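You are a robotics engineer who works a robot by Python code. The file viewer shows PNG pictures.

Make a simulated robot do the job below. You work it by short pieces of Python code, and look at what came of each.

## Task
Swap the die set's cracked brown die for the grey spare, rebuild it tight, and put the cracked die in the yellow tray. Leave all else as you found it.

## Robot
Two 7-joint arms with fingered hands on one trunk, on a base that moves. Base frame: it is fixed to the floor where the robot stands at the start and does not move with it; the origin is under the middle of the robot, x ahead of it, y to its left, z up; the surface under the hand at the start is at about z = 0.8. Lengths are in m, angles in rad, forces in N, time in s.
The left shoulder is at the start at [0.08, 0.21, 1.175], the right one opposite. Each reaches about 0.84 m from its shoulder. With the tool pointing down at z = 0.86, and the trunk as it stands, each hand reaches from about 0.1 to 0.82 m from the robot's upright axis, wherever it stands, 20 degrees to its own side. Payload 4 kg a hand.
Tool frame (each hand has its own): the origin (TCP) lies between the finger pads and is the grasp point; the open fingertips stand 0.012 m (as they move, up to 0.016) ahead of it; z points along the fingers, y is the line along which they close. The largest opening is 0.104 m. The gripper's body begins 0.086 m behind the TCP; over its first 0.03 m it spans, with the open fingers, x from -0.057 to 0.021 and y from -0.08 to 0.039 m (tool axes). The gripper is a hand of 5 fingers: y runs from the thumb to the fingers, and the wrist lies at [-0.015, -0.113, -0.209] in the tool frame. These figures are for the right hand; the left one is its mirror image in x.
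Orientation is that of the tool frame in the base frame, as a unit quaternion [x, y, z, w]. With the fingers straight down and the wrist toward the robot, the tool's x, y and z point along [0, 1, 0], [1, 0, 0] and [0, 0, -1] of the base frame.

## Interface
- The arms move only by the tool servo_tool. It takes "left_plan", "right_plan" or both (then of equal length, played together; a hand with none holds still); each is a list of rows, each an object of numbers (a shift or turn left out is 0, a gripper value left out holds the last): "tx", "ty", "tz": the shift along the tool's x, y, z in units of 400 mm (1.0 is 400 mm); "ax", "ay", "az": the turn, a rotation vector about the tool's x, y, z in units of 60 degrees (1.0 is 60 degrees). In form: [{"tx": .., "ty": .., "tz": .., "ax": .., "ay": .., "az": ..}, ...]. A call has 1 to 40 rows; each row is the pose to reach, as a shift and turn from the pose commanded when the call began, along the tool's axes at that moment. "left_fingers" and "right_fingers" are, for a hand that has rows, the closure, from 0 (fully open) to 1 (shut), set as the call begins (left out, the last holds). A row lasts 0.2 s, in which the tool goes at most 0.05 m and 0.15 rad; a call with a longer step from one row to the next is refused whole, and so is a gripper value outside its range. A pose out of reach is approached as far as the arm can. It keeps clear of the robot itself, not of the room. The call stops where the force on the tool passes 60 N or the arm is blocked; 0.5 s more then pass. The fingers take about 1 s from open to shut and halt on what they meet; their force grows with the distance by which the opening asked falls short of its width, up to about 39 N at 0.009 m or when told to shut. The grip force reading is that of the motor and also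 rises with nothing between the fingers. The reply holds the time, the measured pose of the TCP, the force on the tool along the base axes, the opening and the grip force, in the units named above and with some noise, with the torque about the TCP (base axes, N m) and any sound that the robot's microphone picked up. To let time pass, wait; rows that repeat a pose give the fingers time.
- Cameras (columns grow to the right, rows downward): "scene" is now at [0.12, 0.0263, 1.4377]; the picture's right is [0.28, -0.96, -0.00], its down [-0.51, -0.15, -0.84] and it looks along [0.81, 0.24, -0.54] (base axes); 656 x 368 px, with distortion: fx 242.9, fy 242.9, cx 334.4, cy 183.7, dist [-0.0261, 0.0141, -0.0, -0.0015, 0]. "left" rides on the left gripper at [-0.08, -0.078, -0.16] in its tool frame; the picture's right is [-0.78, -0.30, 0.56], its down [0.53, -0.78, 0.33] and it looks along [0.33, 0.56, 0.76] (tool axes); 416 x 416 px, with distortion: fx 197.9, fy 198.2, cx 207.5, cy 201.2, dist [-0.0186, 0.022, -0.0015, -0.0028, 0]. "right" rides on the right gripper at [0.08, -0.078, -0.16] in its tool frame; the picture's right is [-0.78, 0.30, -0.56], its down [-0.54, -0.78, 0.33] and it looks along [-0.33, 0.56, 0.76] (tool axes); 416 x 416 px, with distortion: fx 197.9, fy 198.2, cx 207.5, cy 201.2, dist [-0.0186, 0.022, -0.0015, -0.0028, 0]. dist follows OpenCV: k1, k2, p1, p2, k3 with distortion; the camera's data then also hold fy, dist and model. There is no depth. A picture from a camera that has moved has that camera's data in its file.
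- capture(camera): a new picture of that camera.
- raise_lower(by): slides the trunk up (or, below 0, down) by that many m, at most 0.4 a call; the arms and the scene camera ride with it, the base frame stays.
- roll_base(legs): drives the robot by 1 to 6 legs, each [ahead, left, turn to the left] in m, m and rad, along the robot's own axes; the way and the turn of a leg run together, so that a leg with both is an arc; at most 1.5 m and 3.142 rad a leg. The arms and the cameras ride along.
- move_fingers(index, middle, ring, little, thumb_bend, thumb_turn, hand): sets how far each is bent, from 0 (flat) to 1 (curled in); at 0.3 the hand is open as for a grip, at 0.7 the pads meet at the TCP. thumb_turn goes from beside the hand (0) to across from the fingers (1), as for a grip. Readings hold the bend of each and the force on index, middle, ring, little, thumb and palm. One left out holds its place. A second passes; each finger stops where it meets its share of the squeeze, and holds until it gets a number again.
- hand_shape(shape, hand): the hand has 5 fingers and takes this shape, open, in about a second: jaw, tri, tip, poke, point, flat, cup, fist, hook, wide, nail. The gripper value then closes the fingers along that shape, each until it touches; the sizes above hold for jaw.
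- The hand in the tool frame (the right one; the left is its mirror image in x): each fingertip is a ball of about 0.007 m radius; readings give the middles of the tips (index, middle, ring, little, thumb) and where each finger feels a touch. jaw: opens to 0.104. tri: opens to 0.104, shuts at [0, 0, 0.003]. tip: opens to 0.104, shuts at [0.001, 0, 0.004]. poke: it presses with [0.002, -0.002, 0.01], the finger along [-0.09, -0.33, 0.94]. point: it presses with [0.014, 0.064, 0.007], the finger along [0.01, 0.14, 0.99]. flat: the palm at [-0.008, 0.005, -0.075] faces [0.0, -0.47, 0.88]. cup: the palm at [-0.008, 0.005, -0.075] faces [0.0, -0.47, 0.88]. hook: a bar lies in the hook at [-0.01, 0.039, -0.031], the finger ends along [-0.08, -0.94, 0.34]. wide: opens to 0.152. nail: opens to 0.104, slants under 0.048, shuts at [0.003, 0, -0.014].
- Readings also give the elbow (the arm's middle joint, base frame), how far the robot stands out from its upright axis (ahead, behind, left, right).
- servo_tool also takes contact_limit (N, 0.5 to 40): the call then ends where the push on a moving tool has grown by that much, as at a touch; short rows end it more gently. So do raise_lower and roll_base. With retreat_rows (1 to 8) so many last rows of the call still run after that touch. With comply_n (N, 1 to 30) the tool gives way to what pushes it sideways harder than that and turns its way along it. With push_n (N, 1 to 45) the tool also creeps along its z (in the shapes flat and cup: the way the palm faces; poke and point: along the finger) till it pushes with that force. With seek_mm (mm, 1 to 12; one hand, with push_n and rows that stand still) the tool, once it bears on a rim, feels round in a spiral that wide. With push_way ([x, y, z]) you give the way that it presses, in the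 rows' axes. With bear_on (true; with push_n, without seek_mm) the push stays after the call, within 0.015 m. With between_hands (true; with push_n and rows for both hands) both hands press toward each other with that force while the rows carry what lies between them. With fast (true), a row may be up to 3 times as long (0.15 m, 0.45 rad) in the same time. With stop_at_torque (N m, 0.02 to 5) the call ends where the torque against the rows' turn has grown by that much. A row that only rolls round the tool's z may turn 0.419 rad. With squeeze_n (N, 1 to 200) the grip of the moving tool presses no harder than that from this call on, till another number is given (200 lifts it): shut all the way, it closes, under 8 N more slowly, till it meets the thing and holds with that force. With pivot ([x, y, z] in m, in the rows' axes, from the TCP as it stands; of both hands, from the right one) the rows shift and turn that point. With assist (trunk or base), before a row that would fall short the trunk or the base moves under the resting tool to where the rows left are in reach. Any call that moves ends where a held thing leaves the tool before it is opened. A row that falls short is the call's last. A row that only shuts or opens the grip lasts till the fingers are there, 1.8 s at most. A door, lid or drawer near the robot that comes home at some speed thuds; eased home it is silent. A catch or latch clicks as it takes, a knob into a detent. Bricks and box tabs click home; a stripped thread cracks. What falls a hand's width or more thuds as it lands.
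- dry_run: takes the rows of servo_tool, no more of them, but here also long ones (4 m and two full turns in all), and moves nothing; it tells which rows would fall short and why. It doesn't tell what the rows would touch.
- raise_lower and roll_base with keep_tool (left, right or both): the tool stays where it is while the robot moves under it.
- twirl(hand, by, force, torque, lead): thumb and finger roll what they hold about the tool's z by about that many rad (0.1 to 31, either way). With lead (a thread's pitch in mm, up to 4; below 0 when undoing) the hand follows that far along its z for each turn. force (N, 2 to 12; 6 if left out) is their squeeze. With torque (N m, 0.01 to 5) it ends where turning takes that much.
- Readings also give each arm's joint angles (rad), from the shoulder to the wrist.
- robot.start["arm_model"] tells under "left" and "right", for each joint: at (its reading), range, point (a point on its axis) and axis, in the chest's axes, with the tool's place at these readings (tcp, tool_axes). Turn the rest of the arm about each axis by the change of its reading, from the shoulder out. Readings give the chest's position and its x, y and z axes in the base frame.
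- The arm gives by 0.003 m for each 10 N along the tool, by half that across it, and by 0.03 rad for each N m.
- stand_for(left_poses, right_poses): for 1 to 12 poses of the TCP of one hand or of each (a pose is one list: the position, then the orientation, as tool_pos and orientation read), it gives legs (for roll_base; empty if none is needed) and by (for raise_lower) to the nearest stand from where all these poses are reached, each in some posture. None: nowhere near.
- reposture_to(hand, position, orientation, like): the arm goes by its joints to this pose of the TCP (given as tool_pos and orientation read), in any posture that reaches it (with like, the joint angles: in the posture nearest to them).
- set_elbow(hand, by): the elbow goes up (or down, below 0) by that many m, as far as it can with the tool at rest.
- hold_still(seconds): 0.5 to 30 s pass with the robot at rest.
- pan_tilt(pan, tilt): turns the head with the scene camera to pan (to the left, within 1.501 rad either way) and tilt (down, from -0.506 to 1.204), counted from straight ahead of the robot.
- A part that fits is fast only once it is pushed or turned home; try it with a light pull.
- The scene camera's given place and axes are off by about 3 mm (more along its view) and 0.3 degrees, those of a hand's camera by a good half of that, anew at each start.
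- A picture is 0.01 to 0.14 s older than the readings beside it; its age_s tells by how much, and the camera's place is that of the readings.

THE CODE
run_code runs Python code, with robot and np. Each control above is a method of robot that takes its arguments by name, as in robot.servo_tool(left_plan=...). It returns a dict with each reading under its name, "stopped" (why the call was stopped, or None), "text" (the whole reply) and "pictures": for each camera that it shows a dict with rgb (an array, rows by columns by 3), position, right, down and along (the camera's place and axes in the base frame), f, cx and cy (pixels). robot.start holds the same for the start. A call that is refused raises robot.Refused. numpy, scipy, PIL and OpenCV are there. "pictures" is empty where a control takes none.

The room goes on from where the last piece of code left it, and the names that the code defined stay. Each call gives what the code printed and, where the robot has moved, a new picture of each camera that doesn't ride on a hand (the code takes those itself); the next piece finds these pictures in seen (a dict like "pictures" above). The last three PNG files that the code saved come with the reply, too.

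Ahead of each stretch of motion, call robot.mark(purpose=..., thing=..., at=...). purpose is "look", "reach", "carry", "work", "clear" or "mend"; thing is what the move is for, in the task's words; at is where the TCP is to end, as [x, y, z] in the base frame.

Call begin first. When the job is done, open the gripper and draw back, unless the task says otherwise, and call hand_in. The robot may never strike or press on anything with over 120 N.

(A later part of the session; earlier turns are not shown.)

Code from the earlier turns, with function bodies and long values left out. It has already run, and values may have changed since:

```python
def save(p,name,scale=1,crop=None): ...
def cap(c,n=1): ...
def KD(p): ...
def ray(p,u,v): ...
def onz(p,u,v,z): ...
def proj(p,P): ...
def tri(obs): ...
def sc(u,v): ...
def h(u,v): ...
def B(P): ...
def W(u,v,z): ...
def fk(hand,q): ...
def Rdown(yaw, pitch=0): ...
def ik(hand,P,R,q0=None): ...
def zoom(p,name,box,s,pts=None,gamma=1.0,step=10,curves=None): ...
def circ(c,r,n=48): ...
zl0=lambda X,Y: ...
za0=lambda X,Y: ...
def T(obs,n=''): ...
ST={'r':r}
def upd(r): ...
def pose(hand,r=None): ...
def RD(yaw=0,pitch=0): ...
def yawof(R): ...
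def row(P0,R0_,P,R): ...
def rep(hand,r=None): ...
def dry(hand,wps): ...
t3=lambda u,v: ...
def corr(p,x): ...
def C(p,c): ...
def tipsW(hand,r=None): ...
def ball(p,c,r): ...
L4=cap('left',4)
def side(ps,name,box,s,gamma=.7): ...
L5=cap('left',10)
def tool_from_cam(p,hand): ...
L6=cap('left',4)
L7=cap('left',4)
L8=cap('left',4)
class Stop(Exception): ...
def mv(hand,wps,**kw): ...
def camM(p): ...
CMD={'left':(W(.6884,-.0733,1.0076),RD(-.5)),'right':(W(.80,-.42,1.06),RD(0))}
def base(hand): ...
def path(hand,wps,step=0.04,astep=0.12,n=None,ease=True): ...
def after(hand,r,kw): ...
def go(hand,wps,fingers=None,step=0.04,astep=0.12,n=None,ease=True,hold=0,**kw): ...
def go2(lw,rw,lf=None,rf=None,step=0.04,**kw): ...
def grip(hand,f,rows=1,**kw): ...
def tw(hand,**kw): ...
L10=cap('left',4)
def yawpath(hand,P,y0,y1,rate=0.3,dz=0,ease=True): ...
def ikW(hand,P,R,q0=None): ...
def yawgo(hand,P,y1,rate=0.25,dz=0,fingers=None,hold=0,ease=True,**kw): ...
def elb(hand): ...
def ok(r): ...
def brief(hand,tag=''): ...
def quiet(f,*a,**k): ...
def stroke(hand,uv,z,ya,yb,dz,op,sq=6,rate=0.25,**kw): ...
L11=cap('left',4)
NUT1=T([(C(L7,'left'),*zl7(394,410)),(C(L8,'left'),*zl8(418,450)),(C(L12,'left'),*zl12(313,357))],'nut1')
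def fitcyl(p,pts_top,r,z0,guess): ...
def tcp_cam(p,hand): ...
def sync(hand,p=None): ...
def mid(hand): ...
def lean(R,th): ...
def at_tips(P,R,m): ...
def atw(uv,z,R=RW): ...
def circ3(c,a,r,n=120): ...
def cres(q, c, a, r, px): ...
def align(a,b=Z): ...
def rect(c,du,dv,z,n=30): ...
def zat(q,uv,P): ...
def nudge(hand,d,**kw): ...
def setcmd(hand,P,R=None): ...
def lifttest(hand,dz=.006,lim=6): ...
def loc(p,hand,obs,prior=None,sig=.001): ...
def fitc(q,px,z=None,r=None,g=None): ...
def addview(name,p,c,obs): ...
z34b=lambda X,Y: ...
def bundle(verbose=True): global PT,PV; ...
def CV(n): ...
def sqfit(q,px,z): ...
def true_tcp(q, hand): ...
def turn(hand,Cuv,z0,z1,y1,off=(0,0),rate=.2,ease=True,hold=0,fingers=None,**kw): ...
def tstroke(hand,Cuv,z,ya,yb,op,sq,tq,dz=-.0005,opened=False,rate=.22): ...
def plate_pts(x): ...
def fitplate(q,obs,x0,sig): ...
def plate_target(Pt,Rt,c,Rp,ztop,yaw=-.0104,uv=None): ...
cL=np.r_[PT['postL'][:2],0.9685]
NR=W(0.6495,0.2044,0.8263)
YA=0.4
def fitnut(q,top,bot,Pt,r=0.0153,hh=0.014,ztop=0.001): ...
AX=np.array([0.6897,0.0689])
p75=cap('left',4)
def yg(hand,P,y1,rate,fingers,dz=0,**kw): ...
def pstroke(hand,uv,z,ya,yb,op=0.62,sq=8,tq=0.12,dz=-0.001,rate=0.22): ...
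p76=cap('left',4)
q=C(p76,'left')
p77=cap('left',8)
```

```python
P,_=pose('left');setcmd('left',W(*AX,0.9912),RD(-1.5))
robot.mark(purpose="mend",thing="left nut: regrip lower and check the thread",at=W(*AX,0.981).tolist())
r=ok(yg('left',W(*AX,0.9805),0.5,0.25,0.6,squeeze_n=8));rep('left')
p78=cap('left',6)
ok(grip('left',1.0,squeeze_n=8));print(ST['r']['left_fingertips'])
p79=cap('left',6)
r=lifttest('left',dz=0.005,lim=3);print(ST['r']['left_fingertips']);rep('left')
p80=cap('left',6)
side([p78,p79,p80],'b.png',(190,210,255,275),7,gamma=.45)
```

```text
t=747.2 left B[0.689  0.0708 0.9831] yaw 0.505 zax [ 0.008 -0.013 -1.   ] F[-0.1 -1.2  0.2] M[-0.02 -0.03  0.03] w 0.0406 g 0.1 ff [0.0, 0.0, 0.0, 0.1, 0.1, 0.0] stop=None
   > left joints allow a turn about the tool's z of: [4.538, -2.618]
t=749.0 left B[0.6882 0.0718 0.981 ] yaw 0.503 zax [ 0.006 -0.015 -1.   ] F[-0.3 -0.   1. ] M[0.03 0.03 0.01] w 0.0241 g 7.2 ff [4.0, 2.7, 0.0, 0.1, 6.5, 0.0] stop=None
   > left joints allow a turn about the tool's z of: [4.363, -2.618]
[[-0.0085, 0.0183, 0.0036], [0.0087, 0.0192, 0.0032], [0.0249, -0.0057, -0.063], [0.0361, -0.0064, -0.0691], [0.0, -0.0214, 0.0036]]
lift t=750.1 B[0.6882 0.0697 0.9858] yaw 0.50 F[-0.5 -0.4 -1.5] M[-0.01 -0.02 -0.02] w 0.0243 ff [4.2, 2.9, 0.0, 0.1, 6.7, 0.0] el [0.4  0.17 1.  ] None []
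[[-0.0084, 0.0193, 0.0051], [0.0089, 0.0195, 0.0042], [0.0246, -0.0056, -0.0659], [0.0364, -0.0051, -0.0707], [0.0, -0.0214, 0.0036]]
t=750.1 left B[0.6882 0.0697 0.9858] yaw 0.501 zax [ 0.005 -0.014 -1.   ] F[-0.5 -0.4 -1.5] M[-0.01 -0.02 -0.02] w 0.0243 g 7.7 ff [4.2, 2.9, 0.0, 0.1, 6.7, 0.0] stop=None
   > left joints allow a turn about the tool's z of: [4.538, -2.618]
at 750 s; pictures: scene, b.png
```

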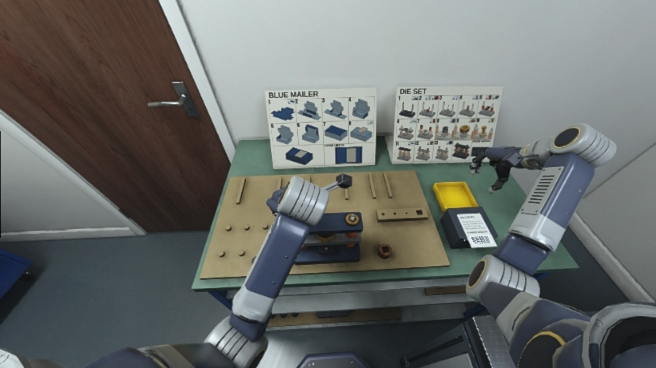

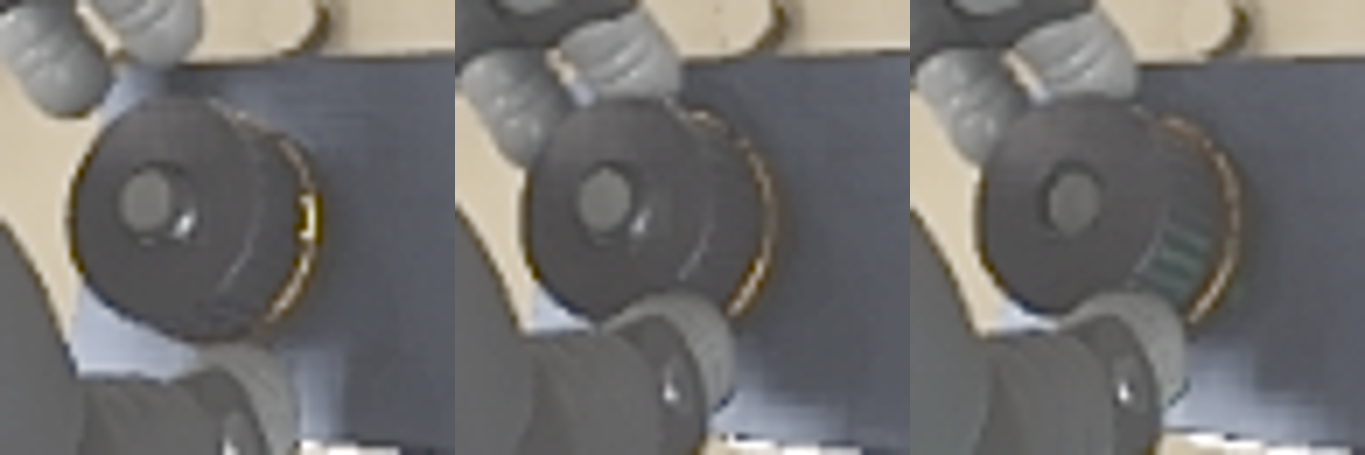

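```python
Pm,Rm=pose('left');setcmd('left',W(0.6884,0.0700,0.9858),Rm)
robot.mark(purpose="mend",thing="left nut: lift clear and start the thread again",at=W(0.689,0.070,0.990).tolist())
mv('left',[(W(0.6888,0.0700,1.011),RD(0.5))],step=0.008,hold=2,squeeze_n=8)
print(ST['r']['left_fingertips'])
p81=cap('left',8)
q=C(p81,'left')
fn=zoom(q,'La.png',(195,215,250,268),16,gamma=0.4,step=5,pts=[PT['postL']],curves=[circ(np.r_[PT['postL'][:2],0.9675],0.008)])
save(p81,'l.png',2)
```

```text
t=751.4 left B[0.689  0.0707 1.0111] yaw 0.503 zax [-0.002 -0.003 -1.   ] F[ 0.3  0.2 -1.2] M[ 0.01 -0.02  0.01] w 0.0233 g 7.6 ff [4.8, 3.6, 0.1, 0.0, 8.0, 0.1] stop=None
   > left joints allow a turn about the tool's z of: [4.363, -2.618]
[[-0.0095, 0.0176, 0.0039], [0.0089, 0.0195, 0.0042], [0.0246, -0.0056, -0.0659], [0.0364, -0.0051, -0.0707], [0.0, -0.0214, 0.0036]]
at 751 s; pictures: scene, La.png, l.png
```

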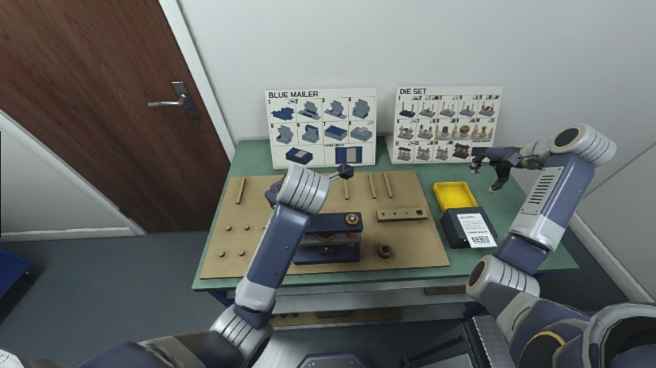

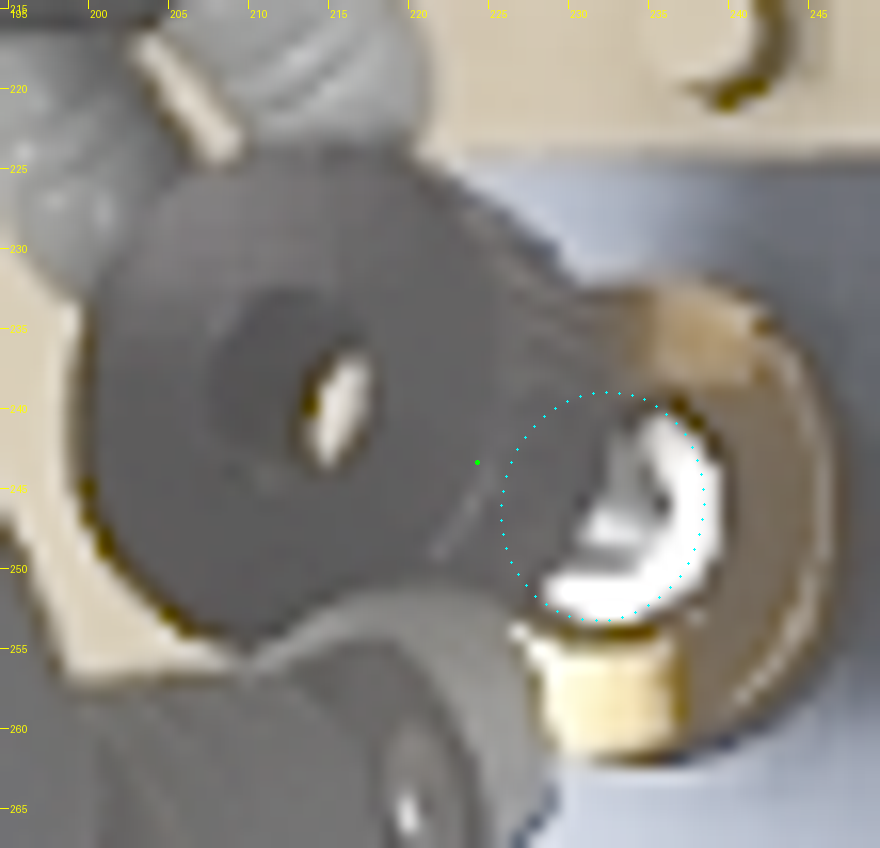

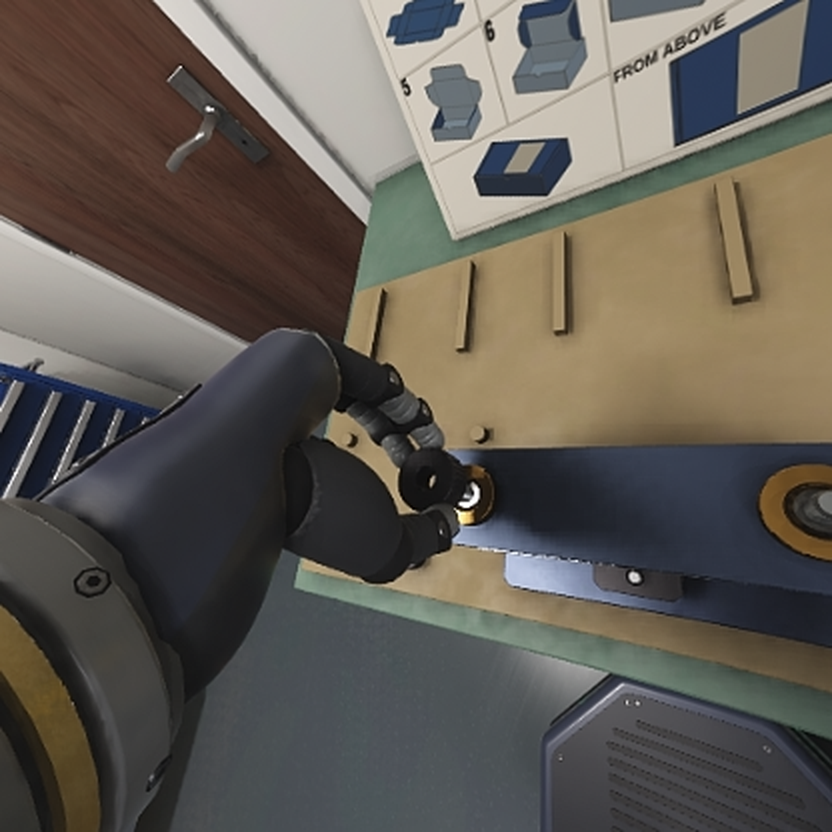

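```python
PT['shL']=np.r_[PT['postL'][:2],0.9675]
q81,Pt,Rt=loc(p81,'left',{'shL':fn(614,510),'pin':h(634,577),'p6':h(478,433),'p4':h(348,439)})
top=[fn(84,420),fn(90,320),fn(130,235),fn(205,165),fn(310,143),fn(105,540),fn(175,622),fn(235,652),fn(490,470),fn(440,550)]
bot=[fn(500,215),fn(560,265),fn(610,440),fn(590,510),fn(550,570)]
ct,cbm,a,b=fitnut(q81,top,bot,Pt)
print(B(Pt),RD(.5).T@(ct-Pt),RD(.5).T@(cbm-Pt))
fn=zoom(q81,'La.png',(195,215,250,268),16,gamma=0.4,step=5,pts=[PT['postL'],ct,cbm],curves=[a[::8],b[::8],circ(cbm,0.006),circ(ct,0.006),circ(PT['shL'],0.008)])
```

```text
loc [0.6915 0.0711 0.999 ] shift [ 0.002   0.0017 -0.012 ] res px [-4.6 -0.1 -0.6  1.9 -2.6 -1.1 15.4 -1.7]
nut top [0.6915 0.0719 0.9981] bottom [0.692  0.0721 0.9841] axis [-0.03  -0.01   0.999] res [-0.8 -0.1  0.2  0.3 -0.2 -0.3 -0.1  0.3  0.3 -0.2 -0.4 -0.2  0.1 -0.1
 -0.6]
[0.6915 0.0711 0.999 ] [0.0007 0.0004 0.0009] [0.0006 0.0009 0.0149]
at 751 s; pictures: La.png
```

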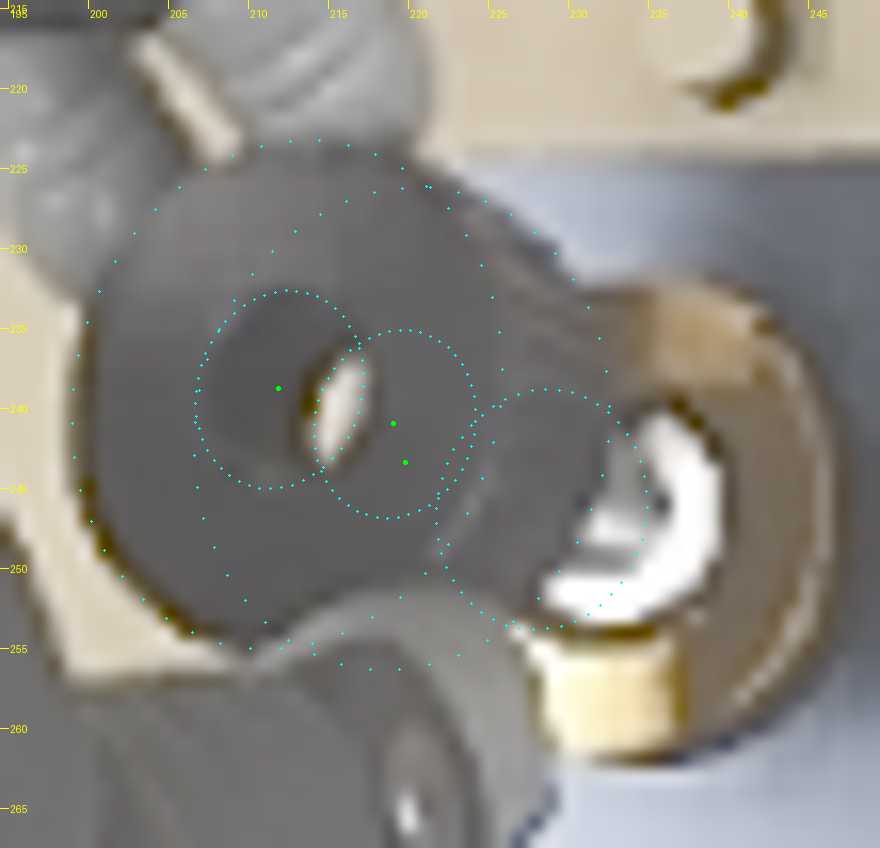

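```python
q81,Pt,Rt=loc(p81,'left',{'shL':fn(614,510),'pin':h(634,577),'p6':h(478,433),'p3':h(348,439)})
ct,cbm,a,b=fitnut(q81,top,bot,Pt)
print(B(Pt),RD(.5).T@(ct-Pt),RD(.5).T@(cbm-Pt))
```

```text
loc [0.6898 0.0704 1.0114] shift [0.0003 0.001  0.0004] res px [ 0.1  0.1 -0.1  0.2 -0.2 -0.2  0.2 -0.4]
nut top [0.6898 0.0712 1.0105] bottom [0.6902 0.0713 0.9965] axis [-0.03  -0.01   0.999] res [-0.8 -0.1  0.2  0.3 -0.2 -0.3 -0.1  0.3  0.3 -0.2 -0.4 -0.2  0.1 -0.1
 -0.6]
[0.6898 0.0704 1.0114] [0.0007 0.0004 0.0009] [0.0006 0.0009 0.0149]
at 751 s; pictures: none, as the robot has not moved
```

```python
R=RD(0.5);setcmd('left',Pt,R)
P1=Pt+W(-0.0003,-0.0003,0)
ok(go('left',[(np.r_[P1[:2],1.003],R),(np.r_[P1[:2],0.9955],R)],step=0.004,ease=False,contact_limit=6,squeeze_n=8))
r=go('left',[(np.r_[P1[:2],0.9895],R)],step=0.001,ease=False,hold=3,squeeze_n=8)
print(ST['r']['left_fingertips'],r.get('left_mean force'))
p82=cap('left',6)
side([p81,p82],'b.png',(190,210,255,275),9,gamma=.45)
```

```text
t=752.6 left B[0.6903 0.0702 0.9958] yaw 0.503 zax [-0.004 -0.002 -1.   ] F[ 0.4  0.4 -1.1] M[ 0.04 -0.02 -0.01] w 0.0234 g 9.0 ff [4.6, 3.5, 0.0, 0.0, 7.9, 0.0] stop=None
   > left joints allow a turn about the tool's z of: [4.363, -2.618]
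t=754.8 left B[0.6888 0.0703 0.9881] yaw 0.503 zax [-0.002 -0.003 -1.   ] F[ 0.3  0.5 -1. ] M[ 0.    0.   -0.02] w 0.0234 g 8.2 ff [4.7, 3.7, 0.0, 0.0, 7.8, 0.1] stop=None
   > left joints allow a turn about the tool's z of: [4.363, -2.618]
[[-0.0095, 0.0176, 0.0039], [0.0089, 0.0195, 0.0042], [0.0246, -0.0056, -0.0659], [0.0364, -0.0051, -0.0707], [0.0, -0.0214, 0.0036]] [-0.33, 0.13, -0.72]
at 755 s; pictures: scene, b.png
```

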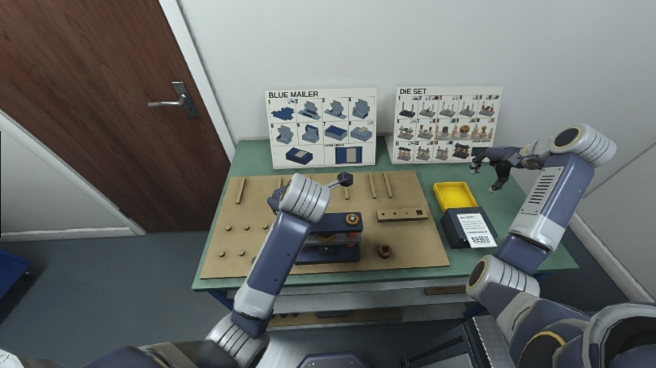

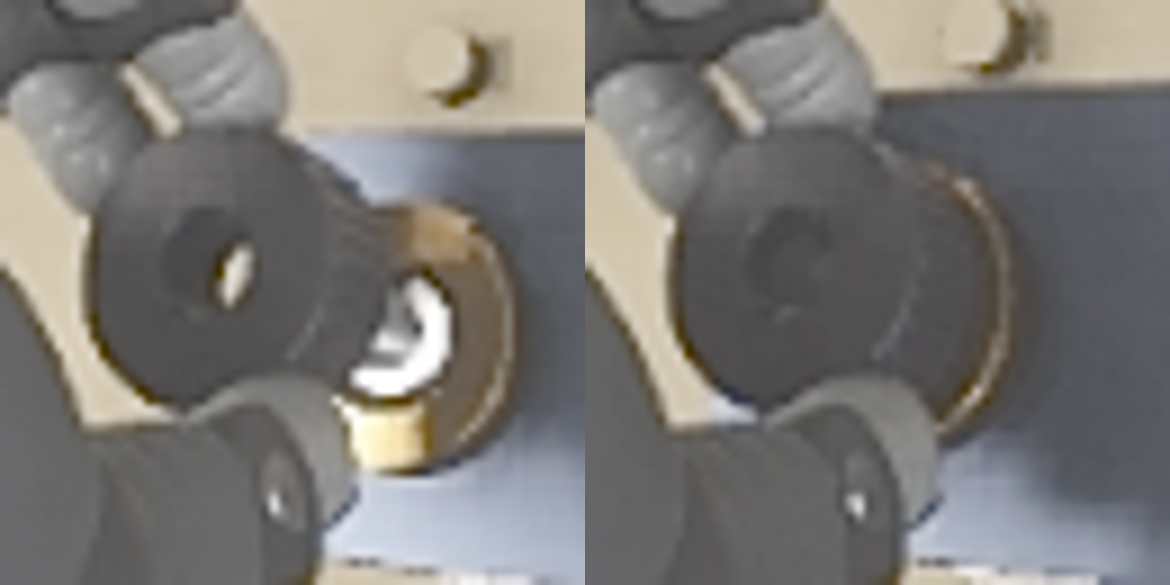

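```python
robot.mark(purpose="work",thing="left nut: start the thread",at=W(0.6895,0.070,0.986).tolist())
P,_=base('left')
AX=np.array([0.6893,0.0700])
r=yawgo('left',W(*AX,P[2]),-1.4,rate=0.13,dz=-0.0032,ease=False,hold=3,squeeze_n=8,stop_at_torque=0.15)
print(ST['r']['left_fingertips'],r.get('left_mean force'))
p83=cap('left',6)
side([p82,p83],'b.png',(190,210,255,275),9,gamma=.45)
print(B(tcp_cam(p83,'left')[0]))
```

```text
t=758.5 left B[0.6908 0.0691 0.9856] yaw -1.397 zax [ 0.002 -0.    -1.   ] F[-0.8  0.1 -1.5] M[ 0.   -0.03 -0.04] w 0.0233 g 7.6 ff [5.1, 2.8, 0.0, 0.1, 7.6, 0.0] stop=None
   > left joints allow a turn about the tool's z of: [2.618, -4.538]
[[-0.0088, 0.0195, 0.0037], [0.0097, 0.0191, 0.0042], [0.0246, -0.0056, -0.0659], [0.0364, -0.0051, -0.0707], [0.0, -0.0214, 0.0036]] [0.17, 0.1, -0.89]
[0.6893 0.0693 0.9851]
at 759 s; pictures: scene, b.png
```

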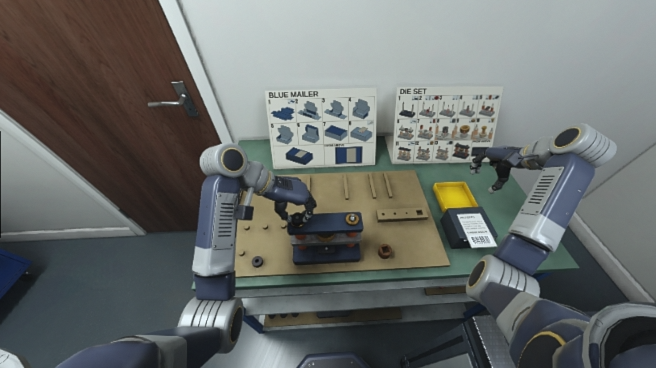

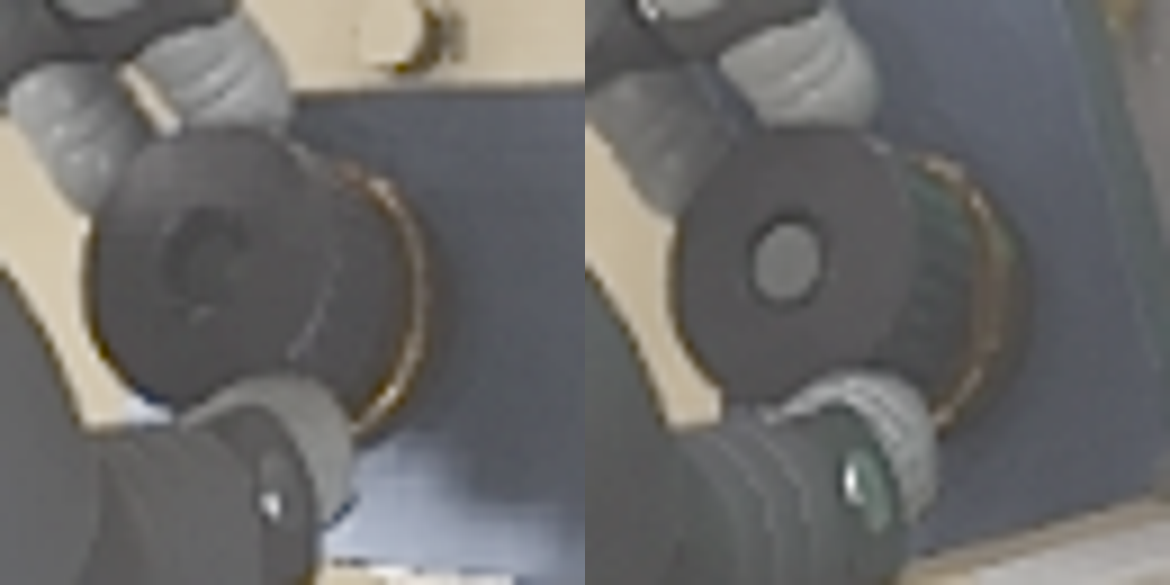

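```python
print(B(NUT1))
P,_=base('left')
r=yawgo('left',W(*AX,P[2]),-1.5,rate=0.02,dz=-0.0062,ease=False,hold=3,squeeze_n=8)
print(ST['r']['left_fingertips'],r.get('left_mean force'))
p84=cap('left',6)
P,_=base('left')
r=yawgo('left',W(*AX,P[2]),-1.8,rate=0.06,ease=False,hold=2,squeeze_n=8,stop_at_torque=0.2)
print(ST['r']['left_fingertips'],r.get('left_mean force'))
p85=cap('left',6)
side([p83,p84,p85],'b.png',(190,210,255,275),7,gamma=.45)
```

```text
[0.7065 0.1701 0.8369]
t=760.4 left B[0.6897 0.0693 0.9817] yaw -1.497 zax [-0.003 -0.008 -1.   ] F[0.3 1.  4. ] M[-0.04  0.03  0.  ] w 0.0234 g 8.1 ff [5.5, 2.7, 0.1, 0.0, 8.0, 0.0] stop=None
   > left joints allow a turn about the tool's z of: [2.443, -4.538]
[[-0.0088, 0.0195, 0.0037], [0.0097, 0.0191, 0.0042], [0.0246, -0.0056, -0.0659], [0.0364, -0.0051, -0.0707], [0.0, -0.0214, 0.0036]] [-0.45, 0.07, 3.29]
t=762.1 left B[0.6896 0.0703 0.9809] yaw -1.804 zax [-0.001 -0.006 -1.   ] F[-0.1 -0.2  3.1] M[-0.03  0.02  0.01] w 0.0223 g 7.7 ff [5.4, 3.6, 0.0, 0.1, 7.7, 0.0] stop=None
   > left joints allow a turn about the tool's z of: [2.094, -4.887]
[[-0.0091, 0.017, 0.0036], [0.0098, 0.0181, 0.0037], [0.0255, -0.0039, -0.0658], [0.0364, -0.0051, -0.0707], [-0.0001, -0.0194, 0.0038]] [0.0, -0.79, 3.16]
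at 762 s; pictures: scene, b.png
```

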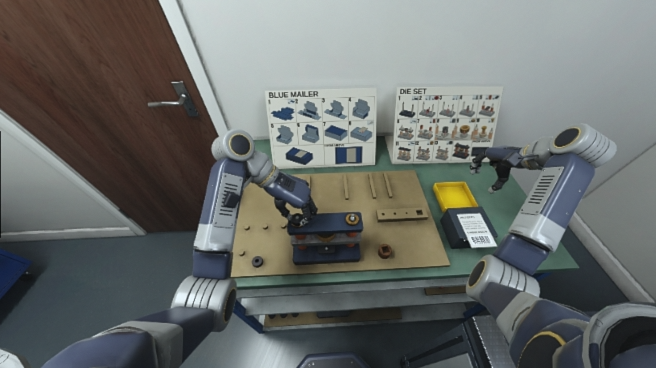

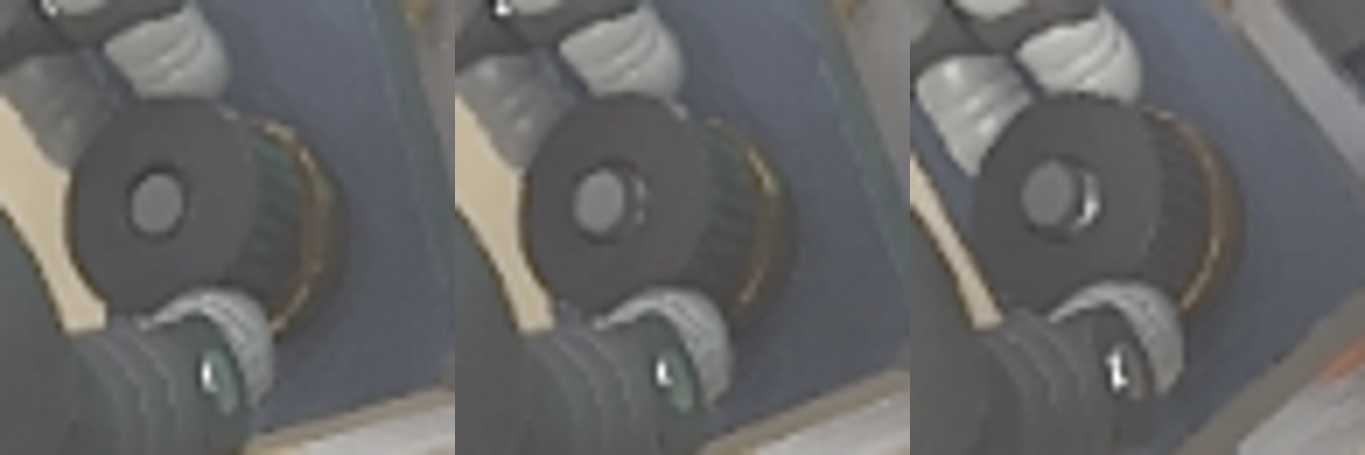

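```python
P,R=base('left')
r=go('left',[(P+[0,0,0.007],R)],step=0.0015,ease=False,hold=3,squeeze_n=8)
print(ST['r']['left_fingertips'],r.get('left_mean force'))
p86=cap('left',6)
side([p85,p86],'b.png',(190,210,255,275),9,gamma=.45)
side([L7,L8],'a.png',(130,150,330,350),4,gamma=.6)
```

```text
t=763.8 left B[0.6899 0.0705 0.9857] yaw -1.802 zax [-0.001 -0.006 -1.   ] F[ 0.5 -0.6 -2. ] M[ 0.02  0.01 -0.01] w 0.0221 g 8.1 ff [5.5, 3.4, 0.1, 0.0, 7.0, 0.1] stop=None
   > left joints allow a turn about the tool's z of: [2.094, -4.887]
[[-0.0091, 0.017, 0.0036], [0.0098, 0.0181, 0.0037], [0.0255, -0.0039, -0.0658], [0.0364, -0.0051, -0.0707], [-0.0001, -0.0194, 0.0038]] [-0.5, -0.99, -0.85]
at 764 s; pictures: scene, b.png, a.png
```

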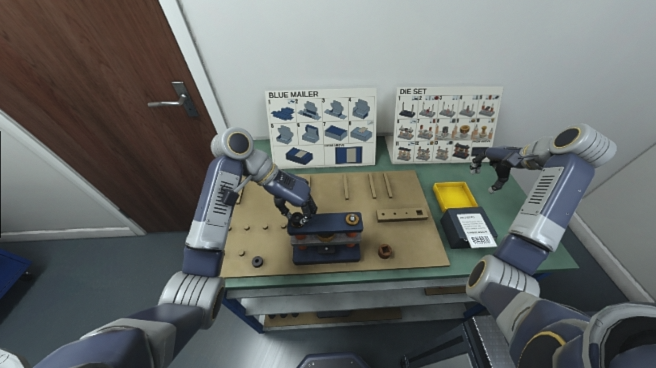

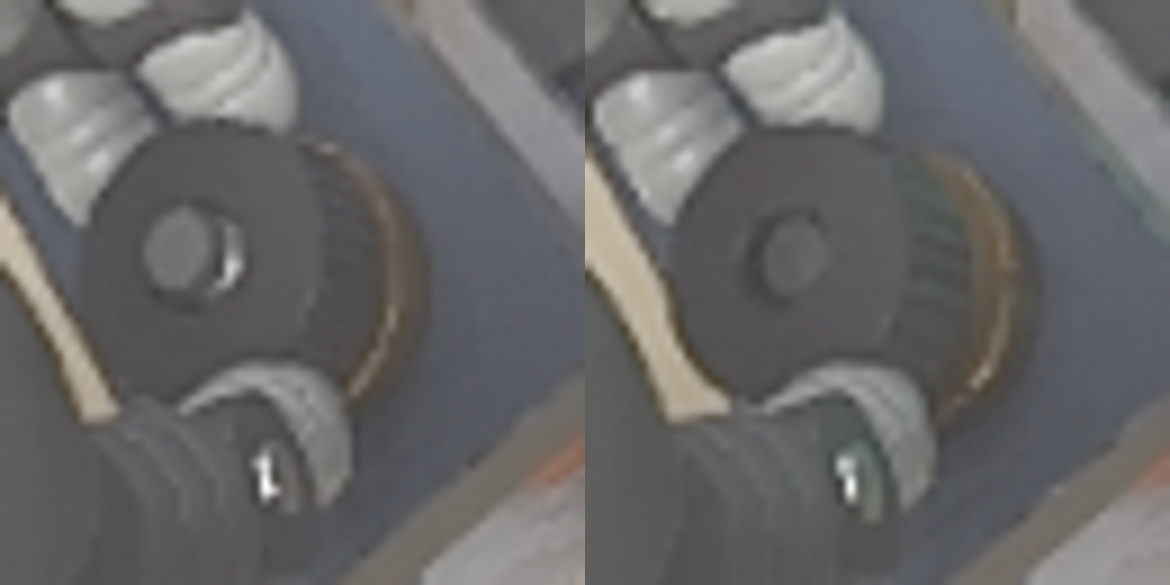

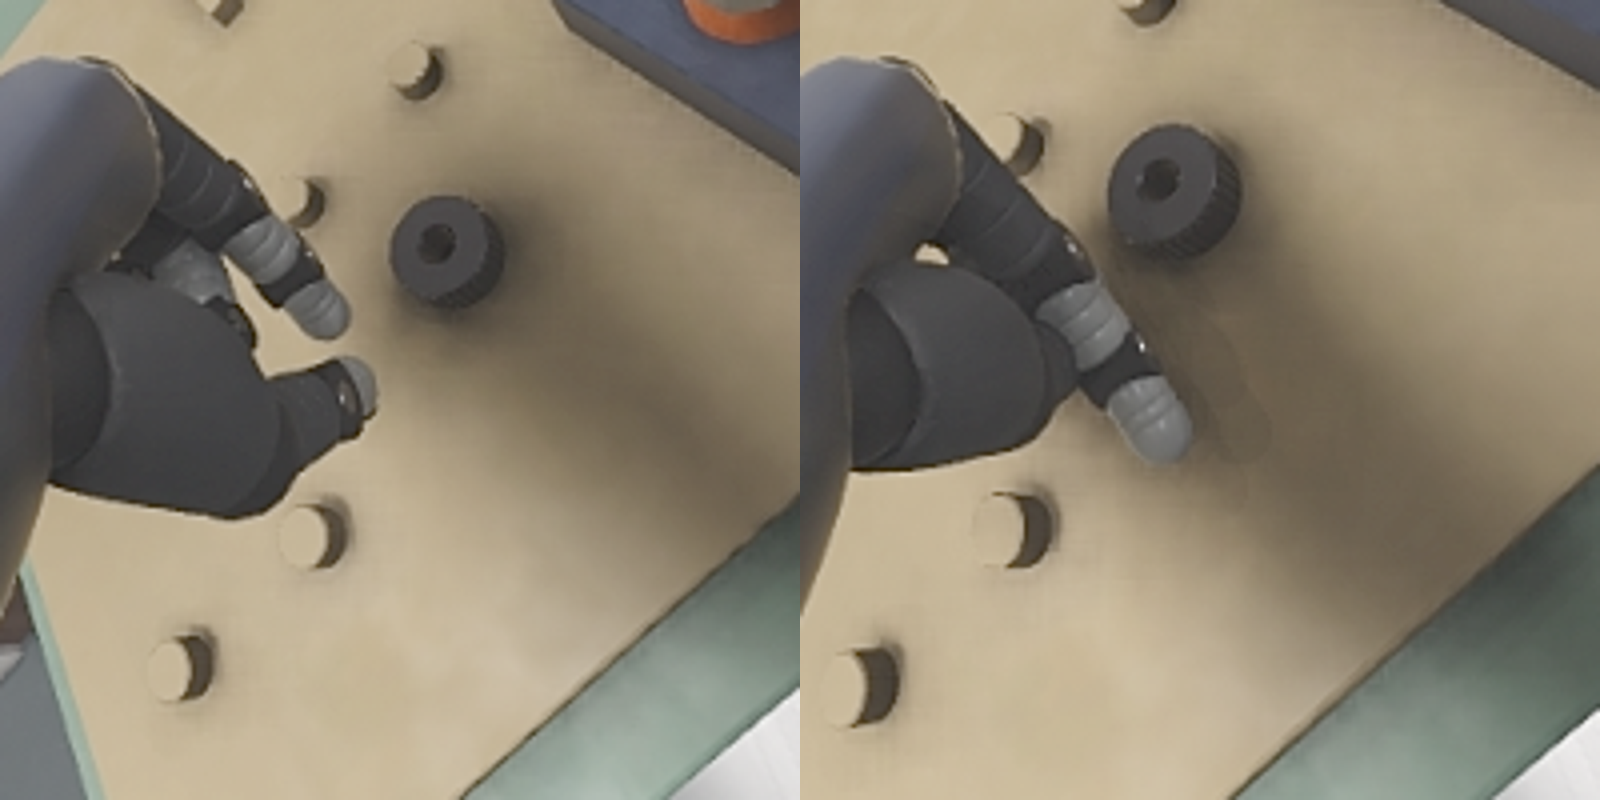

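```python
P,R=base('left')
robot.mark(purpose="clear",thing="left nut, resting on its bush",at=W(0.689,0.075,1.01).tolist())
quiet(mv,'left',[(P-[0,0,0.0045],R)],n=2,ease=False,squeeze_n=8)
ok(quiet(grip,'left',0.57,squeeze_n=8));brief('left')
robot.mark(purpose="reach",thing="right nut",at=W(0.6495,0.2044,0.8245).tolist())
R=RD(-0.35)
wps=[(W(0.6893,0.071,1.006),RD(-1.72)),(W(0.675,0.135,1.015),RD(-1.15)),(W(0.654,0.198,0.95),RD(-0.55)),(W(0.6505,0.2044,0.852),R)]
dry('left',wps)
mv('left',wps,hold=2,squeeze_n=8);elb('left')
p87=cap('left',4)
q=C(p87,'left')
f=zoom(q,'L87.png',(150,130,330,340),5,gamma=0.6,pts=[NR]+[PT[k] for k in ('p1','p2','p3','p4','p5','p6')],curves=[circ(NR,0.0153)])
save(p87,'l.png',2)
```

```text
t=766.1 B[0.6902 0.0713 0.9822] yaw -1.80 F[ 0.6 -0.2  0.3] M[-0.   -0.01 -0.04] w 0.0433 ff [0.0, 0.0, 0.0, 0.0, 0.0, 0.0] el [0.48 0.26 1.04] None []
every row is in reach
left fingertips at the last pose, as now bent (base frame): [[0.617, 0.332, 0.847], [0.618, 0.349, 0.847], [0.584, 0.371, 0.907], [0.585, 0.382, 0.913], [0.557, 0.349, 0.848]]
t=770.2 left B[0.651  0.2065 0.8493] yaw -0.357 zax [-0.004 -0.005 -1.   ] F[ 0.1 -0.1 -0.9] M[-0.01  0.   -0.01] w 0.0437 g 0.0 ff [0.0, 0.1, 0.1, 0.1, 0.1, 0.0] stop=None
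   > left joints allow a turn about the tool's z of: [3.491, -1.92]
elbow [0.2663 0.1899 0.9796] [0.661, -0.089, -0.426, 1.861, 0.33, -1.244, -0.614]
at 770 s; pictures: scene, L87.png, l.png
```

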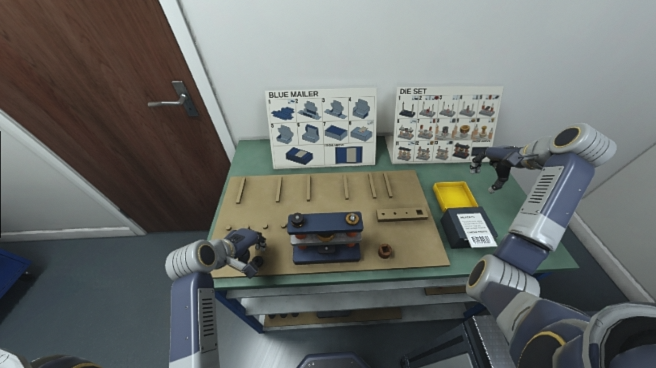

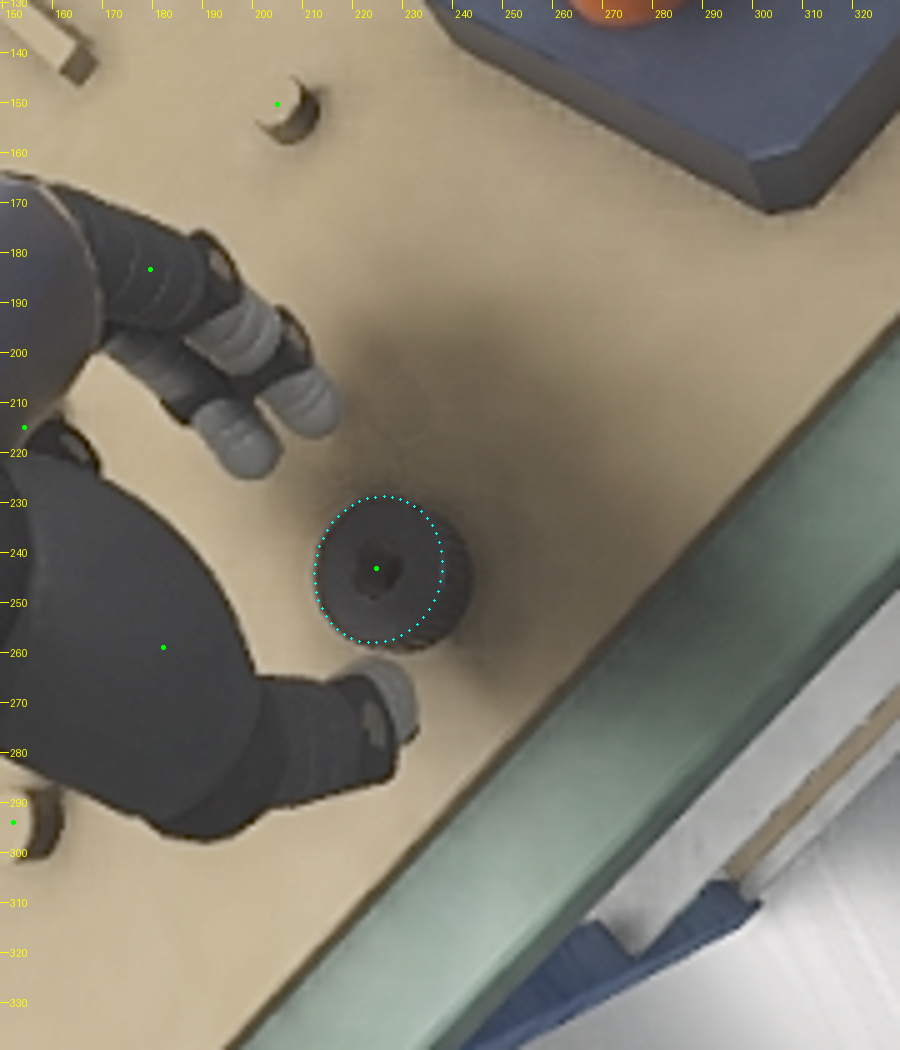

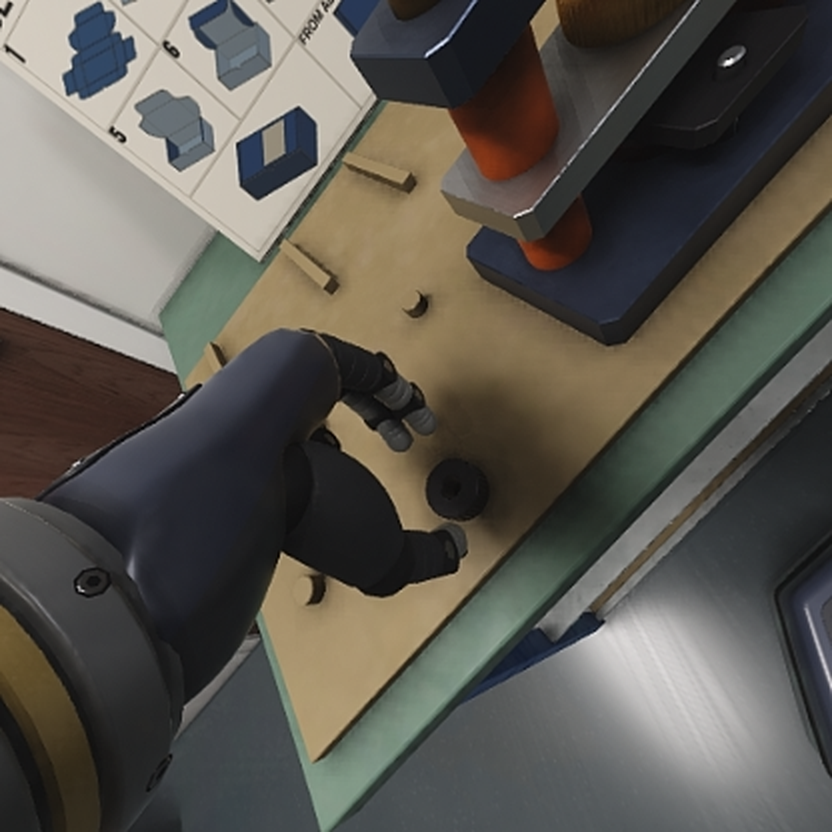

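```python
PT['NR']=NR
q87,Pt,Rt=loc(p87,'left',{'NR':f(377,570),'p6':f(277,101),'p1':h(305,590)})
setcmd('left',Pt,pose('left')[1])
R=RD(-0.35)
G=NR+R@np.array([0,0.001,0]);G[2]=0.8245
ok(go('left',[(G,R)],step=0.005,ease=False,contact_limit=3))
ok(grip('left',1.0,squeeze_n=8));print(ST['r']['left_fingertips'])
PRb=B(PT['postR']);YA=0.3;R2=RD(YA);off=R2@np.array([0,0.001,0])
robot.mark(purpose="carry",thing="right nut onto the right post",at=(W(PRb[0],PRb[1],0.9915)+off).tolist())
wps=[(G+[0,0,0.03],R),(W(0.662,0.19,0.96),RD(-0.33)),(W(0.678,0.12,1.03),RD(-0.2)),(W(0.687,-0.03,1.035),RD(0.15)),(W(PRb[0],PRb[1],1.014)+off,R2)]
t=robot.dry_run(left_plan=path('left',wps,step=0.035))['text'];print(t);assert t.startswith('every')
mv('left',wps,hold=2,squeeze_n=8,step=0.035);elb('left')
print(ST['r']['left_fingertips'])
p88=cap('left',8)
q=C(p88,'left')
PT['shR']=np.r_[PT['postR'][:2],0.9673]
fn=zoom(q,'La.png',(195,215,250,268),16,gamma=0.4,step=5,pts=[PT['postR']],curves=[circ(PT['shR'],0.008)])
save(p88,'l.png',2)
```

```text
loc [0.6512 0.2052 0.8489] shift [ 0.0012  0.0004 -0.0013] res px [ 0.1 -0.2  0.1  0.4 -0.3 -0.2]
t=771.5 left B[0.6501 0.2022 0.8255] yaw -0.347 zax [ 0.004 -0.003 -1.   ] F[0.6 0.2 0.1] M[ 0.01 -0.02  0.01] w 0.0437 g 0.0 ff [0.0, 0.1, 0.1, 0.0, 0.0, 0.0] stop=None
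   > left joints allow a turn about the tool's z of: [3.316, -1.92]
t=773.2 left B[0.65   0.2022 0.8255] yaw -0.347 zax [ 0.005 -0.002 -1.   ] F[ 0.3  0.  -0.1] M[-0.   -0.02 -0.02] w 0.0228 g 7.7 ff [4.2, 3.4, 0.1, 0.0, 8.4, 0.0] stop=None
   > left joints allow a turn about the tool's z of: [3.316, -1.92]
[[-0.0094, 0.0157, 0.0054], [0.009, 0.0178, 0.0041], [0.0254, -0.0074, -0.0613], [0.0359, -0.0085, -0.0667], [0.0003, -0.0222, 0.0036]]
every row is in reach
left fingertips at the last pose, as now bent (base frame): [[0.707, 0.082, 1.011], [0.699, 0.099, 1.012], [0.669, 0.1, 1.077], [0.663, 0.109, 1.083], [0.669, 0.071, 1.013]]
t=777.1 left B[ 0.6903 -0.0759  1.0152] yaw 0.306 zax [ 0.004  0.002 -1.   ] F[ 0.1 -0.3 -0.2] M[-0.02 -0.03  0.  ] w 0.0224 g 8.2 ff [4.2, 3.6, 0.0, 0.0, 8.1, 0.0] stop=None
   > left joints allow a turn about the tool's z of: [3.491, -1.745]
elbow [0.4958 0.1398 1.0558] [-0.424, 0.787, -0.641, 1.51, -0.197, -1.965, 1.173]
[[-0.0091, 0.0147, 0.0053], [0.009, 0.0178, 0.0041], [0.0248, -0.0047, -0.0656], [0.0368, -0.0048, -0.0707], [0.0003, -0.0222, 0.0036]]
at 777 s; pictures: scene, La.png, l.png
```

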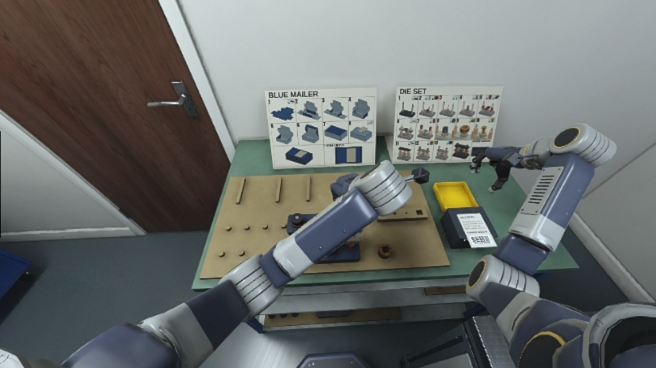

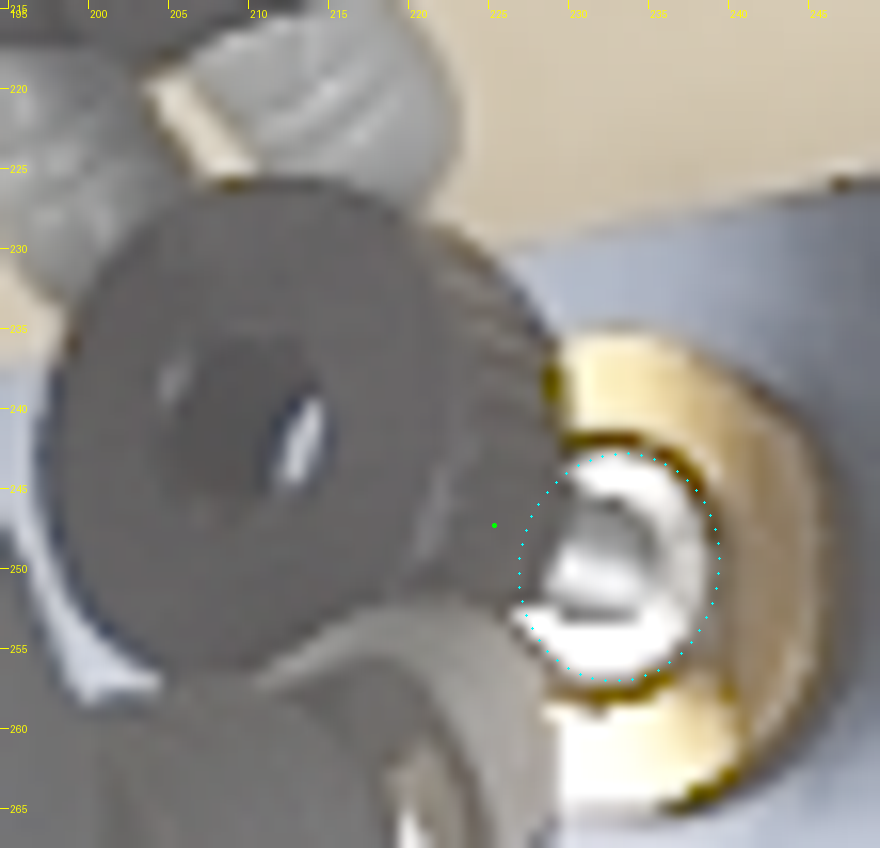

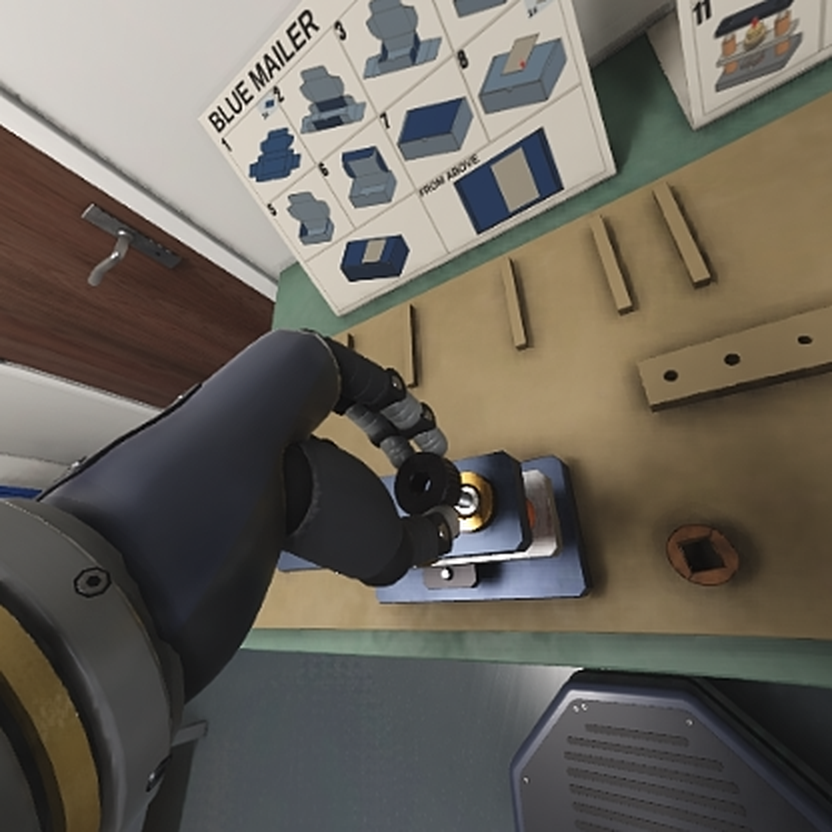

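```python
q88,Pt,Rt=loc(p88,'left',{'shR':fn(613,566),'pin':h(446,573),'h1':h(670,375),'h2':h(731,359),'h3':h(805,339)})
top=[fn(47,460),fn(62,370),fn(110,265),fn(185,200),fn(280,175),fn(370,195),fn(60,560),fn(105,635),fn(450,470),fn(425,555)]
bot=[fn(470,245),fn(530,310),fn(562,420),fn(558,520),fn(520,600)]
ct,cbm,a,b=fitnut(q88,top,bot,Pt,ztop=0.0025)
print(B(Pt),RD(.3).T@(ct-Pt),RD(.3).T@(cbm-Pt))
def tipcentre(t):
    t=np.array(t)[[0,1,4],:2];A=2*(t[1:]-t[0]);b_=(t[1:]**2).sum(1)-(t[0]**2).sum();c=np.linalg.solve(A,b_);return c,np.linalg.norm(t[0]-c)
print(tipcentre(ST['r']['left_fingertips']))
fn=zoom(q88,'La.png',(195,215,250,268),16,gamma=0.4,step=5,pts=[PT['postR'],ct,cbm],curves=[a[::8],b[::8],circ(cbm,0.006),circ(ct,0.006),circ(PT['shR'],0.008)])
```

```text
loc [ 0.6909 -0.0766  1.0157] shift [-0.0001 -0.0003  0.0007] res px [ 0.3  0.  -0.4  0.4  0.1 -0.2  0.3 -0.4 -0.4  0.1]
nut top [ 0.6896 -0.0733  1.0152] bottom [ 0.6895 -0.0733  1.0012] axis [0.007 0.003 1.   ] res [-0.5 -0.6 -0.2 -0.1 -0.1  0.4 -0.1  0.1 -0.1  0.4  0.2 -0.3 -0.7 -0.4
 -0.5]
[ 0.6909 -0.0766  1.0157] [ 0.0036 -0.0003  0.0005] [ 0.0035 -0.0004  0.0145]
(array([ 0.0031, -0.0019]), np.float64(0.020532959156617354))
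at 777 s; pictures: La.png
```

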